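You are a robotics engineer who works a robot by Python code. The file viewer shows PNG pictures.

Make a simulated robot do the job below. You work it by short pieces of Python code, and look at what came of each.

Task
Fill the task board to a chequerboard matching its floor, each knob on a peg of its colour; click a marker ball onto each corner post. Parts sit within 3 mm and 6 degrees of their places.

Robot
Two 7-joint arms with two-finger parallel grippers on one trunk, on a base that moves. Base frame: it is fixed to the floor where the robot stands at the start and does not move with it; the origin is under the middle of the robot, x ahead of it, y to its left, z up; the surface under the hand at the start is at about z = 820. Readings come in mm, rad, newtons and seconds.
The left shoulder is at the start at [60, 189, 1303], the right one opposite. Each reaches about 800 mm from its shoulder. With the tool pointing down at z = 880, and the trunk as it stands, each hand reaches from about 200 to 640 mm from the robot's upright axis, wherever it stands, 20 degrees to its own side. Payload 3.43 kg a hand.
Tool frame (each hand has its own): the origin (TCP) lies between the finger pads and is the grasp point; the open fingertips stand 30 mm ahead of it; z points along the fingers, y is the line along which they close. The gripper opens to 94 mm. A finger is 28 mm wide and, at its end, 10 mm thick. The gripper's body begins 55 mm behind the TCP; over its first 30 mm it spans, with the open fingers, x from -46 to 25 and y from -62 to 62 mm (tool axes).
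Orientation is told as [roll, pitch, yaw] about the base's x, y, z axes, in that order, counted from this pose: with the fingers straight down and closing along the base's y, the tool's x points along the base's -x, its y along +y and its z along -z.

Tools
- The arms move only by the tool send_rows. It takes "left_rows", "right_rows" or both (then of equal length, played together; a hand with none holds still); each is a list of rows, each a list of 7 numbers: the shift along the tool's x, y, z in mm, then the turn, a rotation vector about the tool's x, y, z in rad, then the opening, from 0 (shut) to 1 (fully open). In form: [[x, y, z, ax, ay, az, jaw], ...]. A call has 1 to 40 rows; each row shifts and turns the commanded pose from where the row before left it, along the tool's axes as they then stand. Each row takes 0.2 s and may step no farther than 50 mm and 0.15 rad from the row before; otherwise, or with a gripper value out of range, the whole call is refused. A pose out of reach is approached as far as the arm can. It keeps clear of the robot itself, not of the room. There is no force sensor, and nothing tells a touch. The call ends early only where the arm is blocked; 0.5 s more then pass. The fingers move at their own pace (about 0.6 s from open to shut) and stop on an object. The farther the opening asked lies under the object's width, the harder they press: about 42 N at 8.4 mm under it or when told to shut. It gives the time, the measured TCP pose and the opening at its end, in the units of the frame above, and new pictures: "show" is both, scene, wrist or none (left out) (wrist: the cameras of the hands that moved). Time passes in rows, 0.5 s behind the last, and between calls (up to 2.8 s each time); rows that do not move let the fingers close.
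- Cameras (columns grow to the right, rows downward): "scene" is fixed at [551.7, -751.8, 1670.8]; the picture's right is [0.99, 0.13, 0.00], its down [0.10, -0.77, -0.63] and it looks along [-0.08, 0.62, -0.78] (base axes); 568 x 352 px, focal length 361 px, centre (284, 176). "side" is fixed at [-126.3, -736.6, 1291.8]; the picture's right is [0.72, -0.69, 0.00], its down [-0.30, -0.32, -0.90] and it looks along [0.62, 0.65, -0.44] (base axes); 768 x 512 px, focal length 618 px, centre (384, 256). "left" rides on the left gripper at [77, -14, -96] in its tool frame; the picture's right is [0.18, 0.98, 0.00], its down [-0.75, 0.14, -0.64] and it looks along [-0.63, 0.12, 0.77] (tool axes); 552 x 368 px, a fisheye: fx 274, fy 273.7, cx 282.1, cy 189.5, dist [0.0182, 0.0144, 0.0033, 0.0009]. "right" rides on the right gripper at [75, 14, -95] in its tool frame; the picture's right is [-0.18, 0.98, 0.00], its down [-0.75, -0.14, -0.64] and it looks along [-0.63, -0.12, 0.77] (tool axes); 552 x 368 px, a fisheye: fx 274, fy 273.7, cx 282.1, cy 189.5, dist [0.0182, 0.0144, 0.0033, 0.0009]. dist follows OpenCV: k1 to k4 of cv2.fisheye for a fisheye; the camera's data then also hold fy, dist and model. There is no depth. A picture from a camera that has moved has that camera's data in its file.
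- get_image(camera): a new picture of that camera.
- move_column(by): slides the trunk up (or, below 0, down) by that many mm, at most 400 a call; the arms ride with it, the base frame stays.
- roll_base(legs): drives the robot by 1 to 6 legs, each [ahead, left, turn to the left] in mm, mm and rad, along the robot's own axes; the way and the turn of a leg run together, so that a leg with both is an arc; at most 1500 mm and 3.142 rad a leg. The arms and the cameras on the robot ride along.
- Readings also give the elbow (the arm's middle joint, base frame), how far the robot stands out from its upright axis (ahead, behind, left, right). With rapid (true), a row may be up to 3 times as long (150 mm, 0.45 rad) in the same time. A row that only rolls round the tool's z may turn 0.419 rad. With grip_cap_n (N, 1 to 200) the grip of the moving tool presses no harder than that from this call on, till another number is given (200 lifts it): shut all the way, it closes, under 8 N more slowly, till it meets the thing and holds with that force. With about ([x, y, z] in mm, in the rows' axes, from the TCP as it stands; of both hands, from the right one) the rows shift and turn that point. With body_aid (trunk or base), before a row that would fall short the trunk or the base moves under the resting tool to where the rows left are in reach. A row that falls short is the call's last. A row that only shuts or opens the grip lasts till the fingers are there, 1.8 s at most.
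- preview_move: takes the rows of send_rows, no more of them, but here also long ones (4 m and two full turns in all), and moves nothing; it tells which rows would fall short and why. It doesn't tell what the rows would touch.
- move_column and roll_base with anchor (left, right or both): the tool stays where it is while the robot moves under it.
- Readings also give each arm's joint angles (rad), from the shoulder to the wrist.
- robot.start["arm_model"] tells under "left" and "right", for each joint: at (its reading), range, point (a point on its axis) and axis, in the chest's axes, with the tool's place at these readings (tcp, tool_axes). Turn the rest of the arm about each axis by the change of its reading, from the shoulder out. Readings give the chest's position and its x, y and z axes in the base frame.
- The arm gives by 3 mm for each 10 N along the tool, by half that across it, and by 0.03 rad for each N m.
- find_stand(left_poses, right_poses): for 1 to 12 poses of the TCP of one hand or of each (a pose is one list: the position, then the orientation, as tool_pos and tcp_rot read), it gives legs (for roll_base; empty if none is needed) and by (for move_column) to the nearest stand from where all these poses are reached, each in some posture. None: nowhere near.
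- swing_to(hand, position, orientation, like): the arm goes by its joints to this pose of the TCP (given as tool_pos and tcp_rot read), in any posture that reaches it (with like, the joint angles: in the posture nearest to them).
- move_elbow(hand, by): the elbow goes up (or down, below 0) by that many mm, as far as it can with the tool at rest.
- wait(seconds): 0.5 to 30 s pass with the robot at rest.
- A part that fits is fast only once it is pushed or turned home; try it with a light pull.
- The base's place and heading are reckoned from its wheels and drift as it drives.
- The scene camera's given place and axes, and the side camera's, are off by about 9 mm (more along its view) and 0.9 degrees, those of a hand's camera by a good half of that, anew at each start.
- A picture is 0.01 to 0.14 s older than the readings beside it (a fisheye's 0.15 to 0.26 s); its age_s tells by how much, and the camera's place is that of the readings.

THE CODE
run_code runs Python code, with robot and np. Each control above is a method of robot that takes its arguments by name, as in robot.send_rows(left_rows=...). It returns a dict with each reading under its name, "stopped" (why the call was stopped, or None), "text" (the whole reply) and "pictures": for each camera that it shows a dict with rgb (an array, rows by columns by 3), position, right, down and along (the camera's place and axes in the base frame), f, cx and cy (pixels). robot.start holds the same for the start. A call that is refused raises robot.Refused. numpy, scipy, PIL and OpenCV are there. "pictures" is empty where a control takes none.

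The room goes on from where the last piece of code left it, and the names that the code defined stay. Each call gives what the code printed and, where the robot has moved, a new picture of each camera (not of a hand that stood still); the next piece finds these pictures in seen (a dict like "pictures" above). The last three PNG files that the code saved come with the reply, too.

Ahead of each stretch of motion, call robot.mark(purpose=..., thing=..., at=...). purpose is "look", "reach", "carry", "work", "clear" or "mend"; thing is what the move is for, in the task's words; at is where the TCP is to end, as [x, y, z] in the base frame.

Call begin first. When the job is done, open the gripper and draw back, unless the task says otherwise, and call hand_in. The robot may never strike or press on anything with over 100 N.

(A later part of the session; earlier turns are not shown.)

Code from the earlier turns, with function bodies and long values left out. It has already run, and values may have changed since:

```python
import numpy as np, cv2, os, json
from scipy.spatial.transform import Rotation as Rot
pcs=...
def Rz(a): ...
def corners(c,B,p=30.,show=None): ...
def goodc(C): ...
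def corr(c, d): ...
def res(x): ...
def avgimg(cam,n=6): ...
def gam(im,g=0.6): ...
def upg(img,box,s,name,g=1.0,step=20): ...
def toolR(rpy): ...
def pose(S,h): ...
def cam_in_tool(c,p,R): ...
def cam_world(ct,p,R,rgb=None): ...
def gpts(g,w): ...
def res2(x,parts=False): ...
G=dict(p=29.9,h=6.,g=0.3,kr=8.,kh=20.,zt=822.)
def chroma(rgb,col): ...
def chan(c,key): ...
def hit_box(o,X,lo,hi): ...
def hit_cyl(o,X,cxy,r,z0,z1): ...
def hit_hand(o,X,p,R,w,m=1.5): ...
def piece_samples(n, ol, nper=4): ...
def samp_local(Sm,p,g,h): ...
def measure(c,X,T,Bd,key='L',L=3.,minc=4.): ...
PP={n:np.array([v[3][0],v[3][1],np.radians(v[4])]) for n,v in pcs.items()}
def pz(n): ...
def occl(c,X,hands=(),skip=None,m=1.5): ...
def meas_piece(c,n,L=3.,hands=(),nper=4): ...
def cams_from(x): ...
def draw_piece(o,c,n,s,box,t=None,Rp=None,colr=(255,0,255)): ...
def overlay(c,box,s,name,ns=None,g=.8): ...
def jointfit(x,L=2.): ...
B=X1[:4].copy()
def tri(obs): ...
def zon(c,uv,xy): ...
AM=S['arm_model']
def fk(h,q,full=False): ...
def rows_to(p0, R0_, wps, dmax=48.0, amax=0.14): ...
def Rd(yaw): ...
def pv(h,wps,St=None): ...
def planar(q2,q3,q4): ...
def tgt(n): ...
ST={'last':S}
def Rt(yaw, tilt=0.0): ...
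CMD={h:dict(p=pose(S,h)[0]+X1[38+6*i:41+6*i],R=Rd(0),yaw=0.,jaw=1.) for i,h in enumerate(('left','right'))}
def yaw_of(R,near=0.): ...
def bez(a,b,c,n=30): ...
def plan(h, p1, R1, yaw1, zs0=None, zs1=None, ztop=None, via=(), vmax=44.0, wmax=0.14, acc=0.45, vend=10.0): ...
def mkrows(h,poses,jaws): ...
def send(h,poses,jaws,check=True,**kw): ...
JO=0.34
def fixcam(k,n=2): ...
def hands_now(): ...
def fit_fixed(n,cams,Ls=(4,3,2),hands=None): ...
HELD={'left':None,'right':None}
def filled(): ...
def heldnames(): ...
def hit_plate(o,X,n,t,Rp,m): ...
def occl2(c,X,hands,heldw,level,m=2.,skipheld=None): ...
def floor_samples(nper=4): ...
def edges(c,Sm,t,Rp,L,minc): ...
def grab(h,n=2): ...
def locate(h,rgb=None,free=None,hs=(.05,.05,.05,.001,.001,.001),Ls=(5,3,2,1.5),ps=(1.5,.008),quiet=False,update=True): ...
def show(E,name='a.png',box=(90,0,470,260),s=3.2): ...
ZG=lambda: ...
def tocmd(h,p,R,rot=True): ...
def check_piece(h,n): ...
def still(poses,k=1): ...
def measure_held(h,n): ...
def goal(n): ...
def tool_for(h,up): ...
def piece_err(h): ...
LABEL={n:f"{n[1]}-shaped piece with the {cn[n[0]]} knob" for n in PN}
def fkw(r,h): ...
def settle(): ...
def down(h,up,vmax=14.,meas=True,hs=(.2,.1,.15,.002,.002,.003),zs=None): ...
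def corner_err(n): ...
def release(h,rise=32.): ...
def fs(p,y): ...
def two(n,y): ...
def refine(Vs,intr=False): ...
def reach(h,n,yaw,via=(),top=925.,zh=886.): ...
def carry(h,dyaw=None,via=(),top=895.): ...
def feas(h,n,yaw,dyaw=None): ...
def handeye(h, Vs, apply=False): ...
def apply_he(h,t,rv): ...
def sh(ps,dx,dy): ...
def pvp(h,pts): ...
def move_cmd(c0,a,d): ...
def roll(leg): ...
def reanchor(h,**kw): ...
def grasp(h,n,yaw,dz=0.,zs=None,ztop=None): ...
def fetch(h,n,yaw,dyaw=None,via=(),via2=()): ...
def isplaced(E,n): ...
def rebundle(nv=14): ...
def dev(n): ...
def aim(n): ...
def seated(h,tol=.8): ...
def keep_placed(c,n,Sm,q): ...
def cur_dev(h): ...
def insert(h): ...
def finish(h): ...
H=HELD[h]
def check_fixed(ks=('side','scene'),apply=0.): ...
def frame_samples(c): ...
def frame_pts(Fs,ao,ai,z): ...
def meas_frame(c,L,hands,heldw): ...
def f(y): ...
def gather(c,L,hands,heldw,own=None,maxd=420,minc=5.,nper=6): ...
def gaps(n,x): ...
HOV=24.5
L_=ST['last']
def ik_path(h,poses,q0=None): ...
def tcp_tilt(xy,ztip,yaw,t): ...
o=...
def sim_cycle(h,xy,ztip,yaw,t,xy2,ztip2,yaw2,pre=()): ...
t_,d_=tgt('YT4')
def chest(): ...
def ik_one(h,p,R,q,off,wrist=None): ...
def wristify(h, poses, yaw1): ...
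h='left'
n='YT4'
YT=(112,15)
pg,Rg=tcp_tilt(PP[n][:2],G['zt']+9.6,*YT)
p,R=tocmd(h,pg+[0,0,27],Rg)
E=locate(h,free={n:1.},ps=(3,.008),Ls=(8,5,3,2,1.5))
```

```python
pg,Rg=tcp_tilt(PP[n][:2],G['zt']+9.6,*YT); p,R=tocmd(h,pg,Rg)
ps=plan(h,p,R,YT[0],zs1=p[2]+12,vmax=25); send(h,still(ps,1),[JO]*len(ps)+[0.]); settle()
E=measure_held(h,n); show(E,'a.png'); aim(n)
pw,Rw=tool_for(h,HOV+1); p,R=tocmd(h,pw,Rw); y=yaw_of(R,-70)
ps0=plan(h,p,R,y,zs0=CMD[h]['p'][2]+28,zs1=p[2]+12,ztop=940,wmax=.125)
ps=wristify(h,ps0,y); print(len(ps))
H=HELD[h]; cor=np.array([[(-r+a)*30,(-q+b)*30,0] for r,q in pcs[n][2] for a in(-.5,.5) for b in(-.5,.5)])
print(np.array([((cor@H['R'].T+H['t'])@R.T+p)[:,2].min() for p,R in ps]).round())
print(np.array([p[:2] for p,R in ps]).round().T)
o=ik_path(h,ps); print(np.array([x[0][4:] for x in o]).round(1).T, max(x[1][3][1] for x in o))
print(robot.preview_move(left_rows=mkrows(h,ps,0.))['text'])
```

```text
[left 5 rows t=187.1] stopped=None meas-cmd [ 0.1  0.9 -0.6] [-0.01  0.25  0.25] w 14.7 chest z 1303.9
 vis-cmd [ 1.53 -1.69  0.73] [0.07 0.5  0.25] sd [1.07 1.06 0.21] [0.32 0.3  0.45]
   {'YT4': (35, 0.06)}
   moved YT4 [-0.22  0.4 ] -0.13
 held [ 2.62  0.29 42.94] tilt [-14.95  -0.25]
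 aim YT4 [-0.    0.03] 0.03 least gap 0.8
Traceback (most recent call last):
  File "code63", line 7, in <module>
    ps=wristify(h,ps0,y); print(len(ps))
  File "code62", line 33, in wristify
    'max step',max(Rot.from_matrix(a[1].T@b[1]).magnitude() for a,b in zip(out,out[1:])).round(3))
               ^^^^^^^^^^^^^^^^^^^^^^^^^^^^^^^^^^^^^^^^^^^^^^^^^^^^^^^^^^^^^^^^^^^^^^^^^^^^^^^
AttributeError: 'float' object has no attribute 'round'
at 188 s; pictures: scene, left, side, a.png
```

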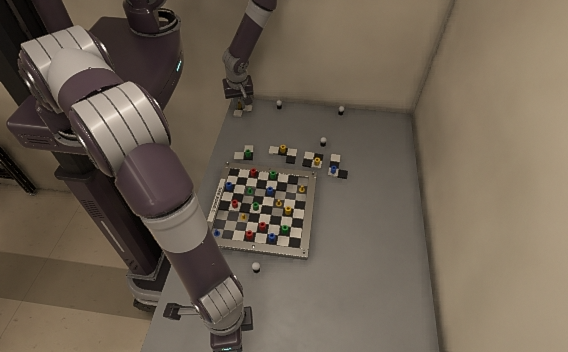

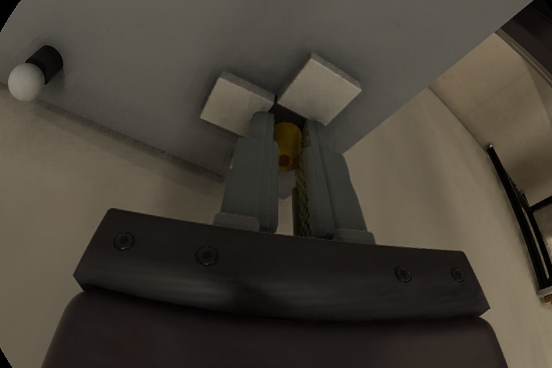

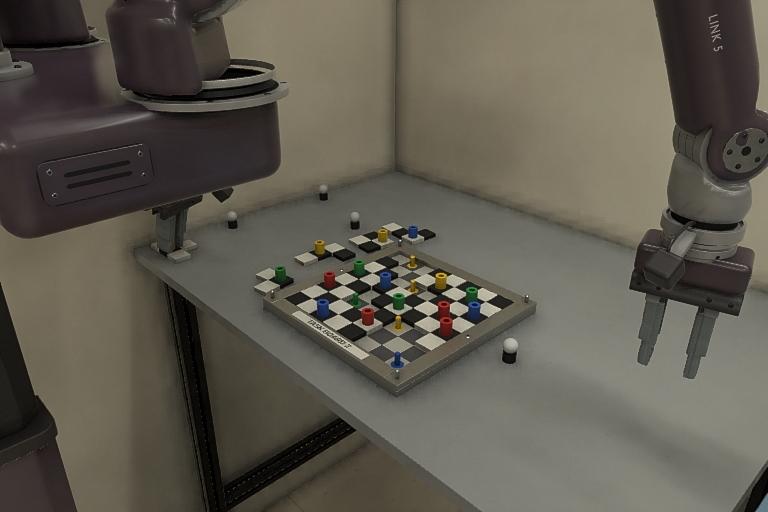

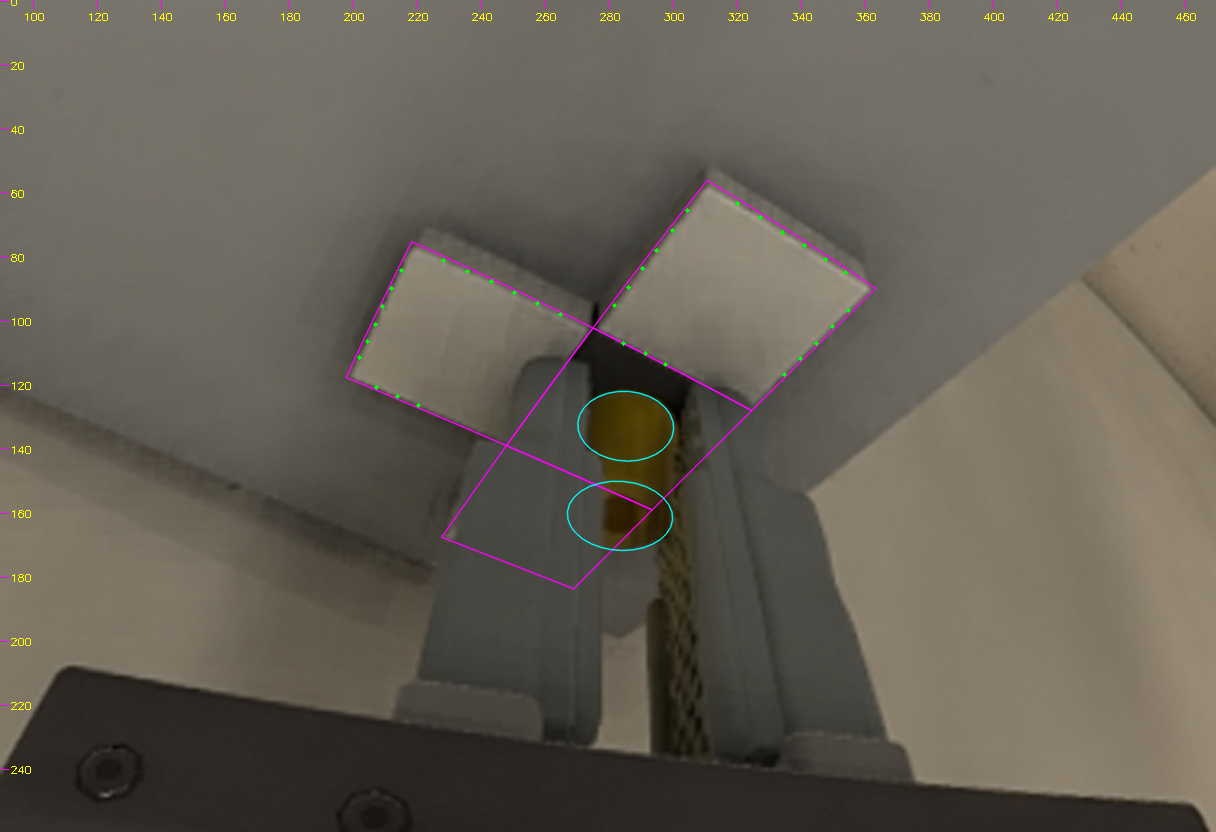

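```python
def wristify(h,poses,yaw1):
    A,cp=chest(); q=np.array(ST['last'][h+'_joint angles'],float); off=CMD[h]['p']-(cp+A@fk(h,q)[0])
    Rs=[CMD[h]['R']]+[R for p,R in poses]; Ps=[CMD[h]['p']]+[p for p,R in poses]
    d=np.r_[0,np.cumsum([Rot.from_matrix(a.T@b).magnitude() for a,b in zip(Rs,Rs[1:])])]; u=d/d[-1]
    i0=np.where(u<1e-6)[0][-1]; i1=np.where(u>1-1e-6)[0][0]
    qa=q.copy()
    for i in range(i0+1): qa,_=ik_one(h,Ps[i],Rs[i],qa,off)
    qb=ik_path(h,poses[:i1])[-1][0]
    if abs(qb[4])>np.pi/2:
        k=np.sign(qb[4])*np.pi; qb[4]-=k; qb[5]*=-1; qb[6]+=k
    qb,_=ik_one(h,Ps[i1],Rs[i1],qb,off)
    out=[]; qq=qa
    for i in range(1,len(Ps)):
        if i<=i0 or i>=i1: out.append(poses[i-1]); continue
        qq[2]=qa[2]+u[i]*(qb[2]-qa[2])
        qq,R=ik_one(h,Ps[i],None,qq,off,qa[4:]+u[i]*(qb[4:]-qa[4:])); out.append((Ps[i],R))
    print(' wrist',qa[4:].round(2),'->',qb[4:].round(2),'max step',round(max(Rot.from_matrix(a[1].T@b[1]).magnitude() for a,b in zip(out,out[1:])),3))
    return out
ps=wristify(h,ps0,y); print(len(ps))
H=HELD[h]; cor=np.array([[(-r+a)*30,(-q+b)*30,0] for r,q in pcs[n][2] for a in(-.5,.5) for b in(-.5,.5)])
print(np.array([((cor@H['R'].T+H['t'])@R.T+p)[:,2].min() for p,R in ps]).round())
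print(np.array([p[:2] for p,R in ps]).round().T)
o=ik_path(h,ps); print(np.array([x[0][4:] for x in o]).round(1).T, max(x[1][3][1] for x in o))
print(robot.preview_move(left_rows=mkrows(h,ps,0.))['text'])
```

```text
wrist [ 0.49 -0.57  1.13] -> [ 0.89  0.26 -1.72] max step 0.155
30
[832. 861. 873. 878. 881. 883. 885. 886. 886. 886. 887. 887. 887. 887. 887. 887. 887. 887. 887. 887. 887. 886. 886. 886. 885. 883. 880. 875. 861. 854.]
[[277. 280. 289. 299. 308. 318. 328. 337. 347. 357. 366. 376. 386. 395. 405. 415. 424. 434. 444. 453. 463. 473. 482. 492. 502. 511. 520. 527. 530. 530.]
 [229. 226. 213. 201. 189. 176. 164. 152. 139. 127. 115. 102.  90.  78.  65.  53.  41.  28.  16.   3.  -9. -21. -34. -46. -58. -71. -82. -91. -94. -94.]]
[[ 0.5  0.5  0.5  0.5  0.5  0.6  0.6  0.6  0.6  0.6  0.6  0.7  0.7  0.7  0.7  0.7  0.8  0.8  0.8  0.8  0.8  0.8  0.8  0.8  0.8  0.8  0.8  0.9  0.9  0.9]
 [-0.6 -0.6 -0.5 -0.5 -0.5 -0.4 -0.4 -0.4 -0.3 -0.3 -0.3 -0.2 -0.2 -0.2 -0.1 -0.1 -0.1 -0.1 -0.   0.   0.   0.1  0.1  0.1  0.2  0.2  0.2  0.3  0.3  0.3]
 [ 1.1  1.1  1.   0.9  0.8  0.7  0.5  0.4  0.3  0.2  0.1 -0.  -0.1 -0.2 -0.3 -0.5 -0.6 -0.7 -0.8 -0.9 -0.9 -1.  -1.2 -1.3 -1.4 -1.5 -1.6 -1.7 -1.7 -1.7]] 218.0825254170179
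every row is in reach
at 188 s; pictures: scene, side
```

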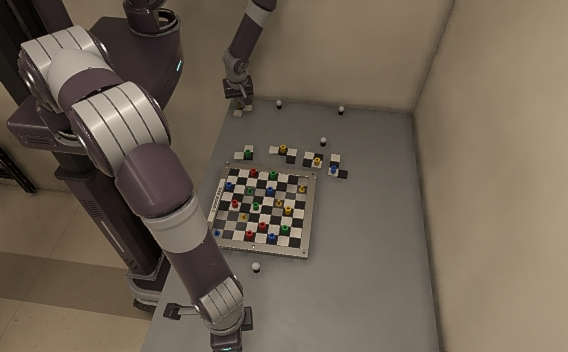

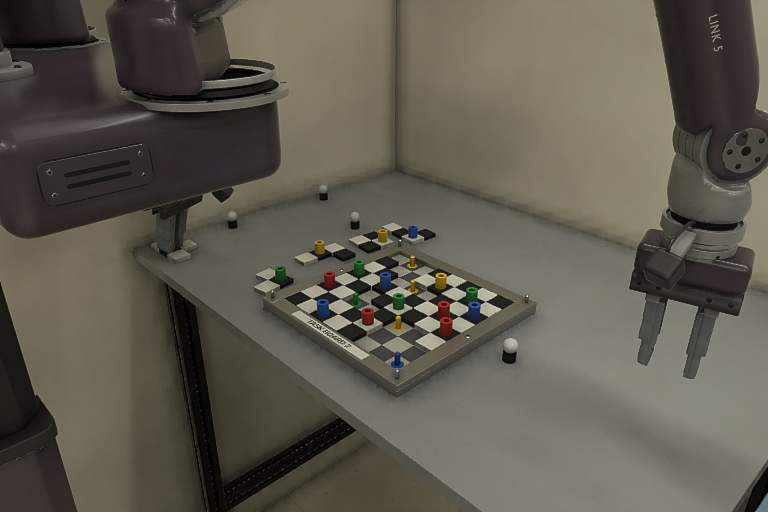

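```python
ps=wristify(h,plan(h,p,R,y,zs0=CMD[h]['p'][2]+28,zs1=p[2]+12,ztop=940,wmax=.113),y)
robot.mark(purpose='carry',thing=LABEL[n],at=[float(v) for v in tool_for(h,0)[0]])
send(h,ps,0.); settle(); print(ST['last']['left_joint angles'])
E=locate(h,hs=(.4,.15,.3,.004,.006,.005),ps=(3,.008),Ls=(10,6,3,2,1.5)); piece_err(h); show(E,'a.png');
```

```text
wrist [ 0.49 -0.57  1.13] -> [ 0.89  0.26 -1.72] max step 0.144
[left 32 rows t=195.1] stopped=None meas-cmd [ 1.1 -0.8  1.6] [0.15 0.09 0.22] w 14.7 chest z 1300.8
[-0.356, 1.44, -0.227, 1.653, -2.016, -0.223, 1.176]
 vis-cmd [1.21 0.35 0.67] [0.12 0.24 0.18] sd [0.1  0.09 0.09] [0.04 0.04 0.03]
   {'floor': (43, 0.28), 'RT5': (37, 0.08), 'RL3': (24, 0.12), 'RU5': (12, 0.12), 'RI3': (18, 0.13), 'BL4': (57, 0.09), 'BT4': (11, 0.06), 'BV5': (27, 0.08), 'BS4': (15, 0.06), 'YO4': (6, 0.05), 'YP5': (12, 0.1), 'GT4': (15, 0.13), 'GS4': (26, 0.13), 'GL3b': (6, 0.22), 'held': (7, 0.05)}
   held t [ 2.55  0.29 42.9 ] change [-0.08 -0.   -0.04] [ 0.02 -0.02 -0.03] sd [0.17 0.15 0.28] [0.21 0.32 0.22]
 piece-goal [-0.12  2.01 25.5 ] rot [ 0.02 -0.25 -0.04]
at 196 s; pictures: scene, left, side, a.png
```

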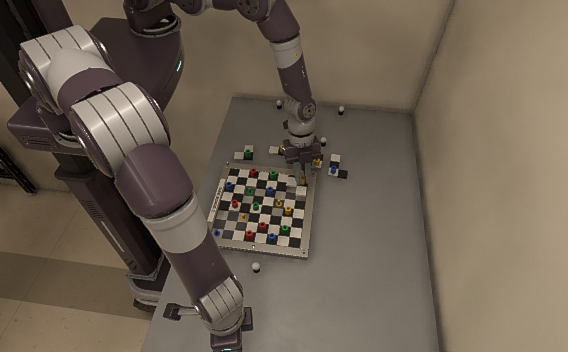

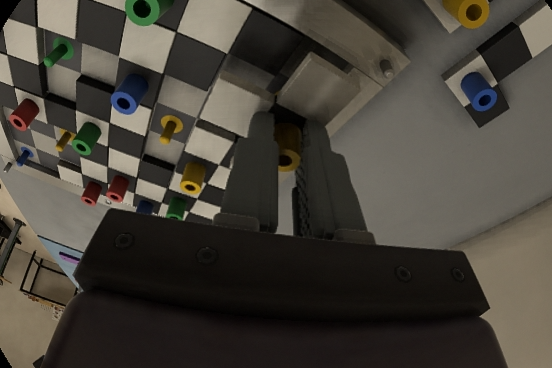

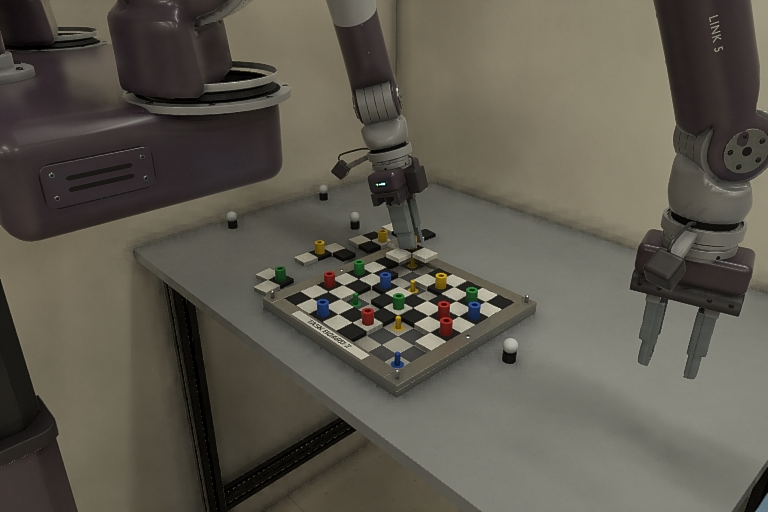

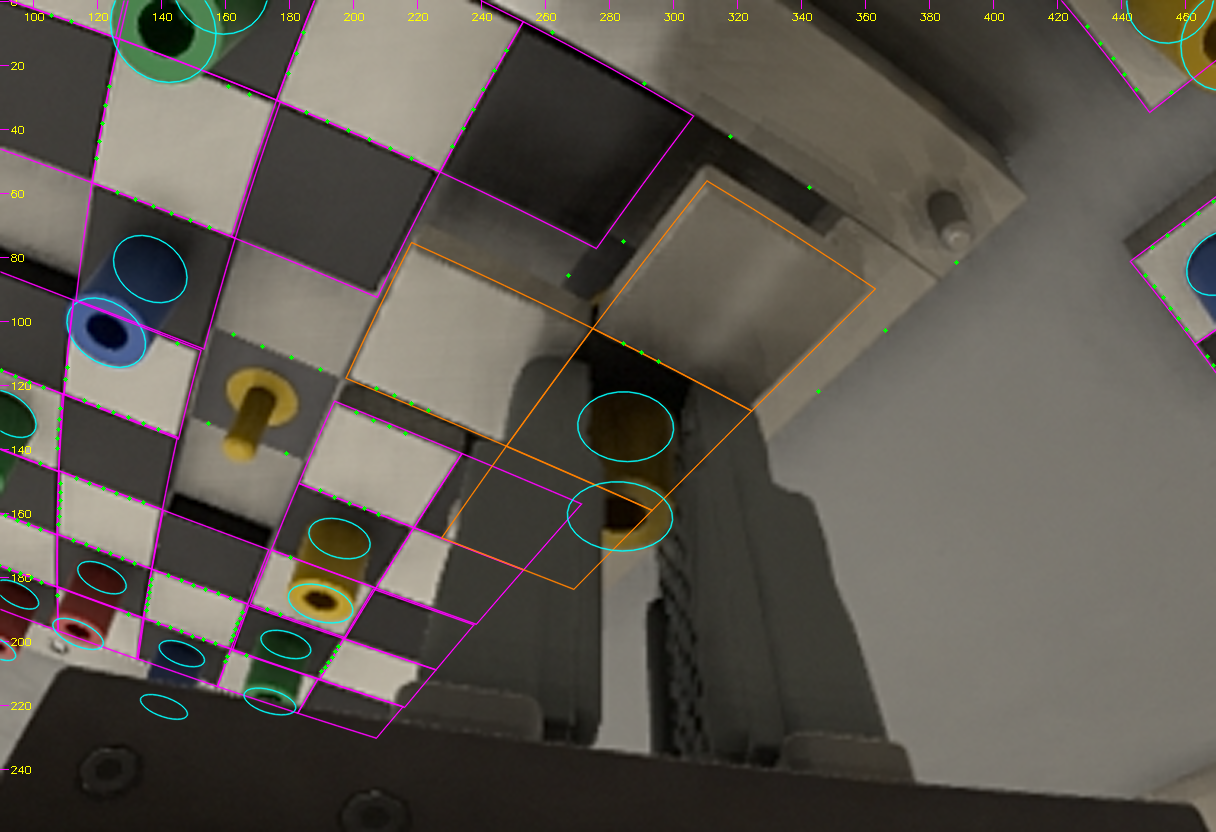

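```python
E=insert('left'); print(ST['last']['left_joint angles'])
```

```text
[left 4 rows t=197.0] stopped=None meas-cmd [ 0.7 -1.2 -0.8] [0.09 0.23 0.14] w 14.7 chest z 1300.8
 vis-cmd [ 1.01  0.48 -1.  ] [0.14 0.37 0.17] sd [0.09 0.11 0.08] [0.04 0.04 0.03]
   {'floor': (38, 0.33), 'RT5': (34, 0.07), 'RL3': (16, 0.2), 'RU5': (12, 0.08), 'RI3': (18, 0.04), 'BL4': (53, 0.09), 'BT4': (8, 0.04), 'BV5': (13, 0.13), 'BS4': (17, 0.05), 'YO4': (8, 0.12), 'YP5': (11, 0.14), 'GT4': (16, 0.15), 'GS4': (26, 0.13), 'held': (7, 0.04)}
   held t [ 2.54  0.29 42.9 ] change [-0.01 -0.   -0.  ] [ 0. -0. -0.] sd [0.1  0.1  0.14] [0.11 0.11 0.14]
 piece-goal [-0.29  0.14  8.63] rot [ 0.02  0.14 -0.01]
 piece-goal [-0.29  0.14  8.63] rot [ 0.02  0.14 -0.01]
  gap now 0.81
[left 3 rows t=198.4] stopped=None meas-cmd [ 2.3 -0.3 -1. ] [0.37 0.16 0.15] w 14.7 chest z 1300.8
 vis-cmd [ 1.73 -0.14 -0.16] [0.33 0.22 0.09] sd [0.08 0.09 0.09] [0.05 0.05 0.03]
   {'floor': (38, 0.32), 'RT5': (21, 0.11), 'RL3': (12, 0.2), 'RU5': (11, 0.1), 'RI3': (18, 0.07), 'BL4': (47, 0.09), 'BT4': (4, 0.04), 'BS4': (23, 0.1), 'YO4': (7, 0.04), 'YP5': (10, 0.15), 'GT4': (17, 0.23), 'GS4': (26, 0.14), 'held': (7, 0.04)}
   held t [ 2.52  0.29 42.89] change [-0.02 -0.   -0.  ] [-0.01  0.    0.02] sd [0.1  0.1  0.14] [0.11 0.11 0.14]
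 piece-goal [ 0.82 -0.51  0.63] rot [ 0.19 -0.16 -0.1 ]
 piece-goal [ 0.82 -0.51  0.63] rot [ 0.19 -0.16 -0.1 ]
  gap 0.31
 piece-goal [ 0.82 -0.51  0.63] rot [ 0.19 -0.16 -0.1 ]
[left 1 rows t=199.4] stopped=None meas-cmd [ 1.8 -0.3 -1.4] [-0.19 -0.1  -0.06] w 14.7 chest z 1300.9
 vis-cmd [1.49 0.36 0.14] [0.04 0.02 0.03] sd [0.08 0.08 0.08] [0.04 0.04 0.03]
   {'floor': (41, 0.3), 'RT5': (21, 0.09), 'RL3': (12, 0.26), 'RU5': (11, 0.08), 'RI3': (18, 0.09), 'BL4': (47, 0.09), 'BT4': (6, 0.1), 'BS4': (22, 0.09), 'YO4': (8, 0.1), 'YP5': (10, 0.08), 'GT4': (17, 0.18), 'GS4': (25, 0.12), 'held': (13, 0.05)}
   held t [ 2.53  0.26 42.91] change [ 0.02 -0.02  0.02] [-0.   -0.01 -0.02] sd [0.09 0.08 0.13] [0.11 0.11 0.11]
 piece-goal [-0.13  0.29  0.23] rot [-0.3  -0.2  -0.03]
 piece-goal [-0.13  0.29  0.23] rot [-0.3  -0.2  -0.03]
[left 5 rows t=201.5] stopped=None meas-cmd [ 1.7  2.6 -0.6] [ 0.2  -0.01 -0.04] w 31.9 chest z 1300.8
 vis-cmd [ 2.4   2.42 -0.13] [0.09 0.06 0.06] sd [0.1  0.1  0.09] [0.04 0.04 0.03]
   {'floor': (50, 0.25), 'RT5': (37, 0.1), 'RL3': (26, 0.11), 'RU5': (13, 0.07), 'RI3': (18, 0.05), 'BL4': (59, 0.09), 'BT4': (13, 0.06), 'BV5': (30, 0.1), 'BS4': (14, 0.09), 'YO4': (5, 0.13), 'YT4': (27, 0.18), 'GT4': (15, 0.13), 'GS4': (24, 0.12)}
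   moved YT4 [-0.26  0.06] 0.34
 placed YT4 (array([-0.39,  0.37]), 0.34)
{'BS4': ([0.46, 0.13], 0.29), 'BT4': ([-0.47, 0.31], 0.14), 'BV5': ([-0.38, -0.06], -0.2), 'GL3b': ([0.35, -0.65], 0.23), 'GS4': ([-0.15, -0.16], -0.27), 'GT4': ([-0.39, 0.14], 0.03), 'RI3': ([-0.19, 0.07], 0.35), 'RL3': ([0.21, -0.47], -0.26), 'RT5': ([0.08, -0.49], 0.16), 'RU5': ([-0.17, 0.7], 0.12), 'YP5': ([0.55, 0.3], -0.02), 'YT4': ([-0.41, 0.41], 0.39)}
[-0.351, 1.415, -0.213, 1.656, -2.035, -0.232, 1.194]
at 202 s; pictures: scene, left, side, a.png, b.png
```

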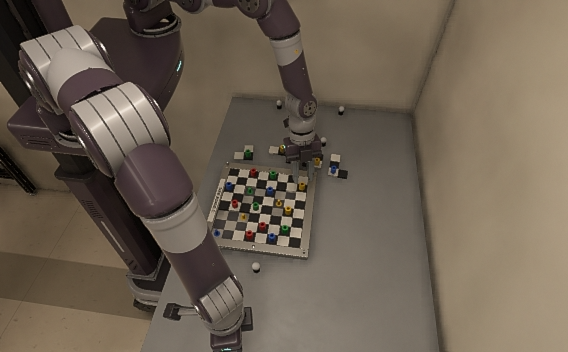

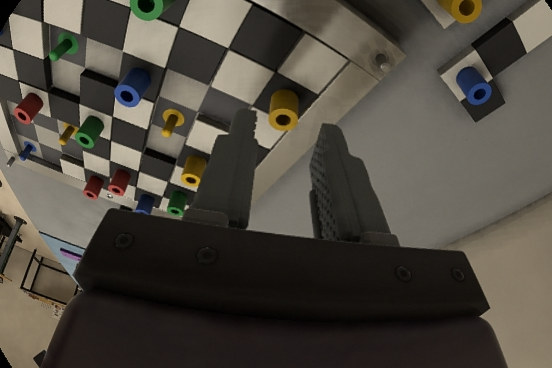

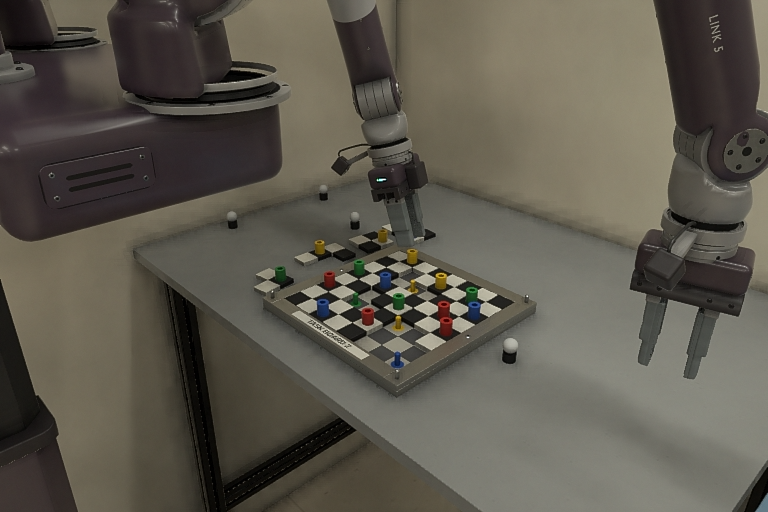

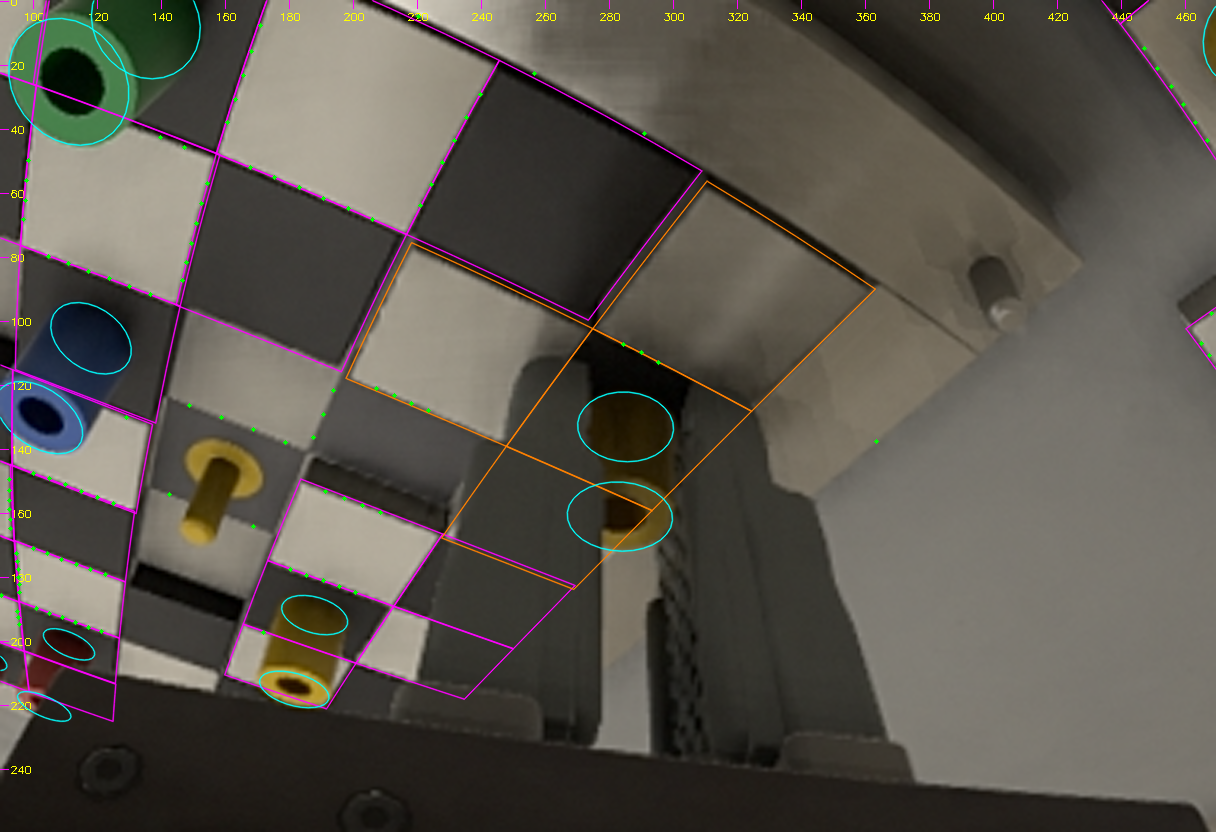

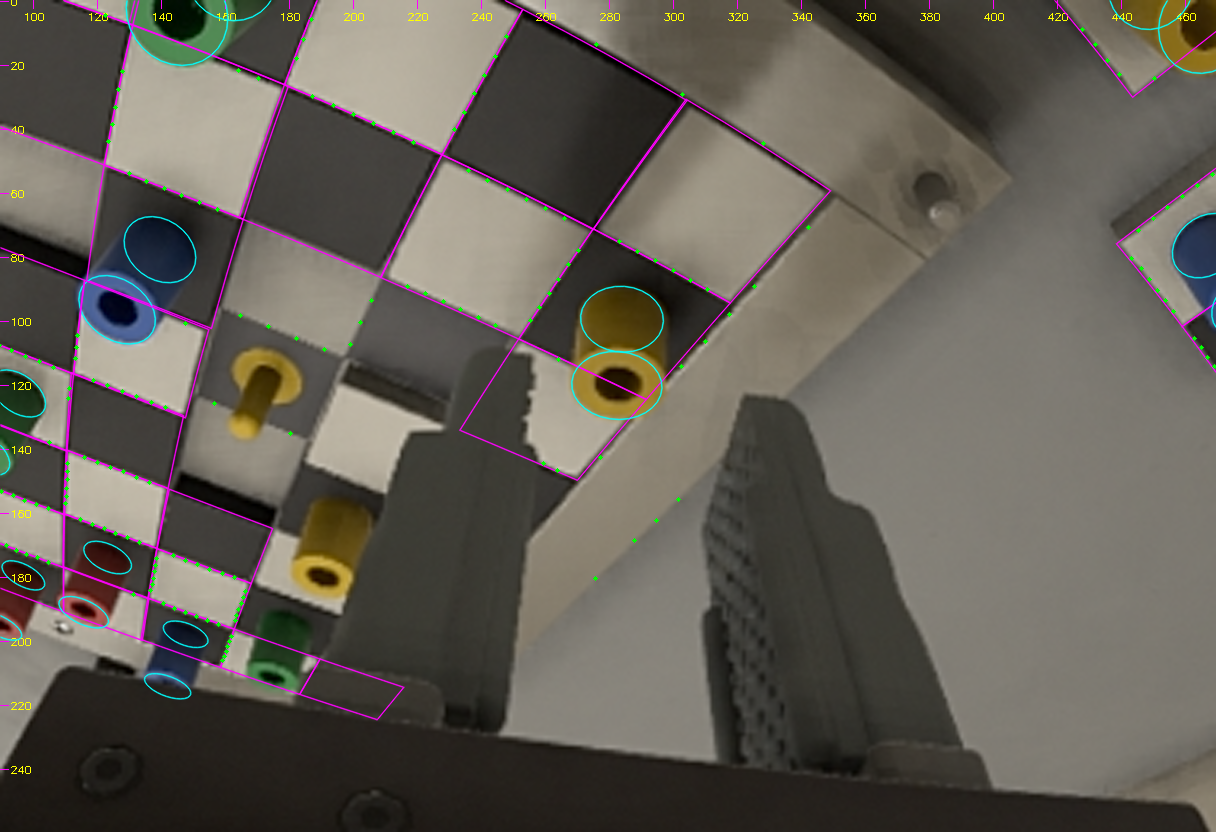

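```python
n='GL3a'; p,R=tocmd(h,np.r_[PP[n][:2],886],Rt(-80)); ps=plan(h,p,R,-80,zs1=p[2]+8,ztop=925,vmax=24)
o=ik_path(h,ps); print(np.array([x[0][4:] for x in o]).round(1).T)
aim(n)
robot.mark(purpose='reach',thing=LABEL[n],at=[float(PP[n][0]),float(PP[n][1]),float(ZG())])
assert abs(o[-1][0][4])<.2
send(h,ps,JO); settle(); print(ST['last']['left_joint angles'])
E=locate(h,free={n:1.},ps=(3,.008),Ls=(8,5,3,2,1.5)); show(E,'a.png')
t,d=tgt(n); print(pvp(h,[((*PP[n][:2],858),-80),((*PP[n][:2],930),-80),((*t[:2],930),-80+d),((*t[:2],868),-80+d)]))
```

```text
[[-2.  -2.  -1.8 -1.6 -1.3 -0.9 -0.6 -0.3 -0.2 -0.  -0.  -0.  -0. ]
 [-0.2 -0.2 -0.2 -0.2 -0.1 -0.1 -0.2 -0.2 -0.2 -0.3 -0.3 -0.3 -0.4]
 [ 1.2  1.1  1.   0.7  0.4 -0.  -0.4 -0.7 -0.9 -1.  -1.  -1.  -1. ]]
 aim GL3a [-0.    0.01] -0.23 least gap 1.06
[left 13 rows t=205.6] stopped=None meas-cmd [ 1.7 -0.6  1.4] [0.2  0.08 0.19] w 31.9 chest z 1304.3
[-0.389, 0.511, 1.353, 1.267, -0.175, 0.01, -0.834]
 vis-cmd [ 2.84 -0.55  2.55] [0.06 0.1  0.17] sd [0.16 0.33 0.18] [0.14 0.05 0.08]
   {'RU5': (5, 0.06), 'BL4': (48, 0.08), 'YO4': (67, 0.09), 'YL4': (70, 0.11), 'GL3a': (45, 0.1), 'floor': (5, 0.13)}
   moved GL3a [0.23 0.05] -0.01
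(7, 'every row is in reach')
at 206 s; pictures: scene, left, side, a.png
```

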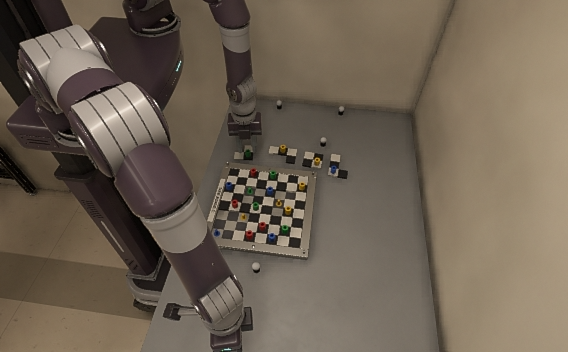

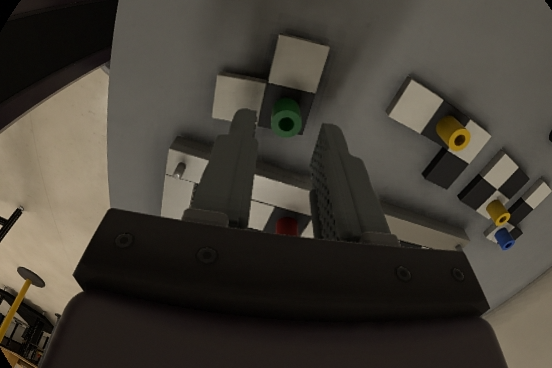

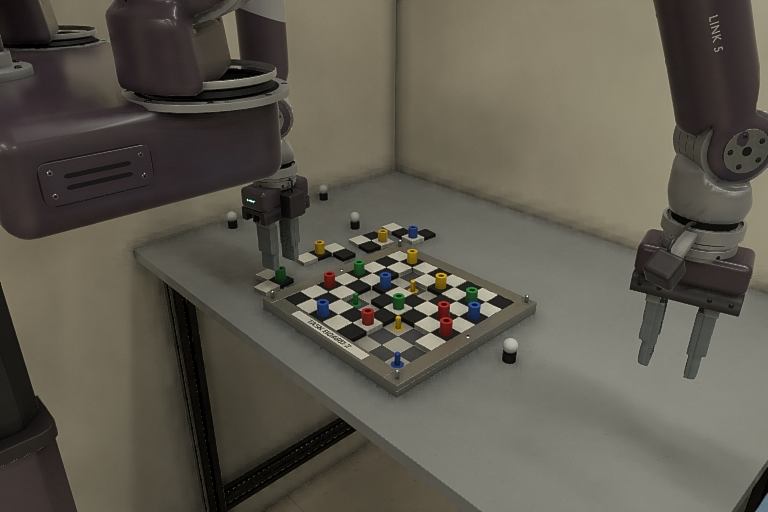

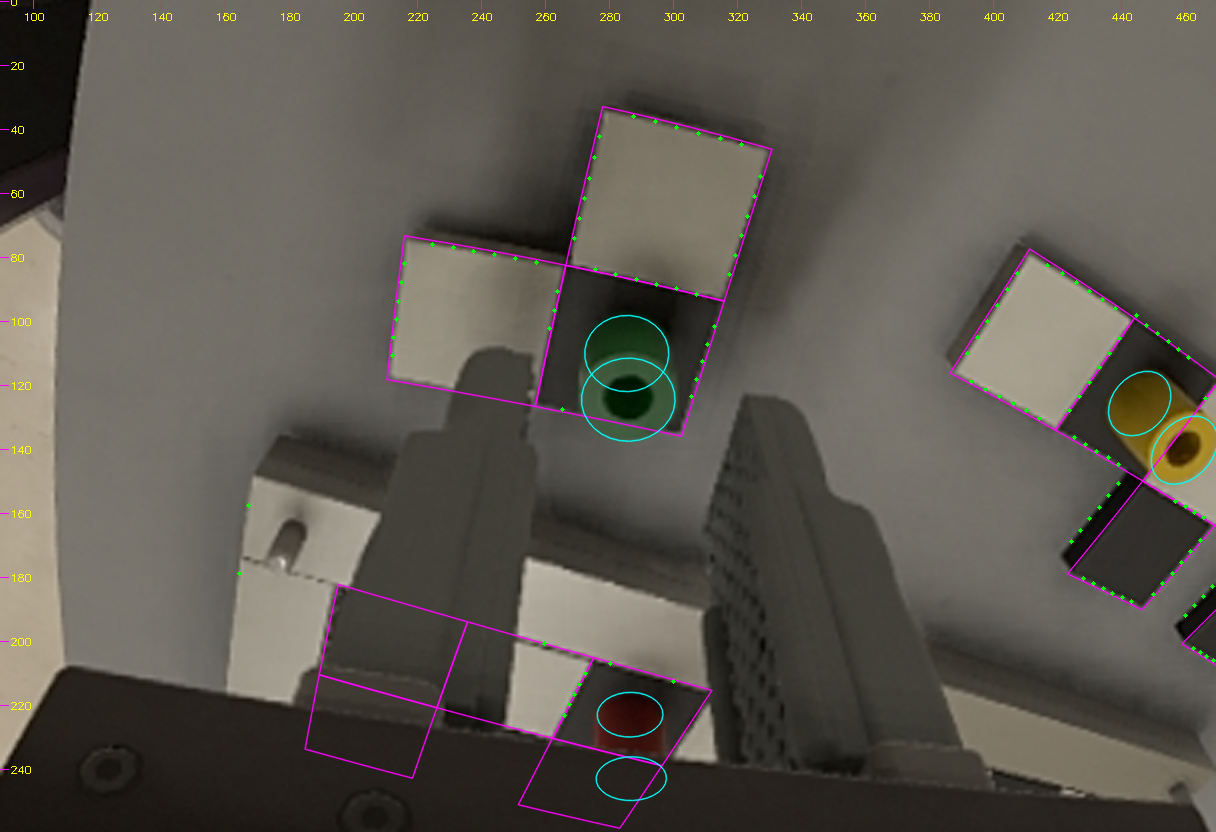

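```python
E=grasp(h,n,-80); show(E,'c.png'); E=carry(h)
E=insert(h); print(ST['last']['left_joint angles'])
```

```text
[left 5 rows t=207.8] stopped=None meas-cmd [-0.5  0.   1.7] [0.29 0.14 0.3 ] w 15.7 chest z 1304.3
 vis-cmd [ 0.73 -0.91  2.62] [-0.01  0.23  0.3 ] sd [0.2  0.41 0.17] [0.15 0.05 0.11]
   {'BL4': (25, 0.07), 'YO4': (64, 0.1), 'YL4': (66, 0.1), 'GL3a': (34, 0.15), 'floor': (1, 0.16)}
   moved GL3a [-2.04 -0.37] -1.01
 held [-0.    0.17 40.07] tilt [-0.04 -0.13]
[left 26 rows t=213.9] stopped=None meas-cmd [ 1.9  0.9 -0.6] [ 0.18  0.37 -0.12] w 15.7 chest z 1302.4
 vis-cmd [ 2.38 -0.02 -0.07] [-0.05  0.28 -0.06] sd [0.11 0.11 0.1 ] [0.07 0.06 0.04]
   {'floor': (31, 0.16), 'RL3': (31, 0.1), 'RU5': (7, 0.12), 'BL4': (34, 0.07), 'BT4': (9, 0.07), 'BS4': (16, 0.06), 'YT4': (52, 0.11), 'YP5': (30, 0.12), 'GT4': (18, 0.06), 'GS4': (30, 0.09), 'held': (18, 0.11)}
   held t [ 0.26  0.22 39.94] change [ 0.27  0.05 -0.13] [ 0.04 -0.01  0.06] sd [0.11 0.06 0.18] [0.16 0.17 0.14]
 piece-goal [ 1.58  0.58 21.93] rot [-0.03  0.01 -0.42]
[left 3 rows t=215.2] stopped=None meas-cmd [1.4 0.8 0.6] [ 0.14  0.38 -0.08] w 15.7 chest z 1302.3
 vis-cmd [ 2.3  -0.01  1.29] [-0.05  0.37  0.  ] sd [0.09 0.09 0.09] [0.07 0.05 0.03]
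   {'floor': (29, 0.15), 'RL3': (37, 0.11), 'RU5': (7, 0.05), 'BL4': (32, 0.04), 'BT4': (9, 0.12), 'BS4': (21, 0.06), 'YT4': (52, 0.1), 'YP5': (29, 0.12), 'GT4': (18, 0.04), 'GS4': (31, 0.1), 'held': (20, 0.12)}
   held t [ 0.3   0.21 39.9 ] change [ 0.03 -0.01 -0.05] [ 0.03 -0.01  0.01] sd [0.09 0.05 0.12] [0.11 0.11 0.11]
 piece-goal [-0.13 -0.02 11.71] rot [0.01 0.06 0.05]
 piece-goal [-0.13 -0.02 11.71] rot [0.01 0.06 0.05]
  gap now 1.06
[left 3 rows t=216.6] stopped=None meas-cmd [1.4 0.8 0.7] [ 0.17  0.1  -0.03] w 15.7 chest z 1302.4
 vis-cmd [ 2.39 -0.14  2.05] [-0.01  0.1   0.12] sd [0.08 0.08 0.08] [0.07 0.05 0.03]
   {'floor': (25, 0.2), 'RL3': (36, 0.09), 'RU5': (6, 0.08), 'BL4': (27, 0.07), 'BT4': (8, 0.07), 'BS4': (21, 0.1), 'YT4': (52, 0.1), 'YP5': (27, 0.11), 'GT4': (18, 0.08), 'GS4': (30, 0.11), 'held': (21, 0.06)}
   held t [ 0.35  0.22 39.88] change [ 0.05  0.01 -0.02] [-0.    0.01  0.16] sd [0.09 0.05 0.12] [0.11 0.11 0.11]
 piece-goal [ 0.27 -0.15  0.58] rot [ 0.04 -0.27 -0.04]
 piece-goal [ 0.27 -0.15  0.58] rot [ 0.04 -0.27 -0.04]
  gap 0.97
 piece-goal [ 0.27 -0.15  0.58] rot [ 0.04 -0.27 -0.04]
[left 5 rows t=218.8] stopped=None meas-cmd [ 0.8 -0.  -0.1] [0.22 0.21 0.03] w 31.9 chest z 1302.3
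 vis-cmd [ 1.17 -0.48  0.92] [0.01 0.13 0.13] sd [0.11 0.11 0.1 ] [0.07 0.06 0.03]
   {'floor': (35, 0.15), 'RL3': (31, 0.1), 'RU5': (20, 0.14), 'BL4': (42, 0.05), 'BT4': (10, 0.1), 'BS4': (12, 0.1), 'YT4': (52, 0.09), 'YP5': (30, 0.1), 'GL3a': (27, 0.14), 'GT4': (18, 0.09), 'GS4': (30, 0.08)}
   moved GL3a [-0.18  0.25] -0.14
 placed GL3a (array([0.08, 0.11]), -0.41)
{'BS4': ([0.46, 0.16], 0.28), 'BT4': ([-0.44, 0.27], 0.21), 'BV5': ([-0.38, -0.04], -0.2), 'GL3a': ([0.12, 0.16], -0.42), 'GL3b': ([0.37, -0.62], 0.24), 'GS4': ([-0.16, -0.13], -0.24), 'GT4': ([-0.33, 0.22], 0.07), 'RI3': ([-0.17, 0.08], 0.36), 'RL3': ([0.18, -0.46], -0.27), 'RT5': ([0.07, -0.49], 0.16), 'RU5': ([-0.17, 0.75], 0.11), 'YP5': ([0.58, 0.36], -0.07), 'YT4': ([-0.21, 0.51], 0.16)}
[-0.723, 0.723, 1.028, 1.127, -0.024, 0.26, 2.365]
at 219 s; pictures: scene, left, side, c.png, a.png, b.png
```

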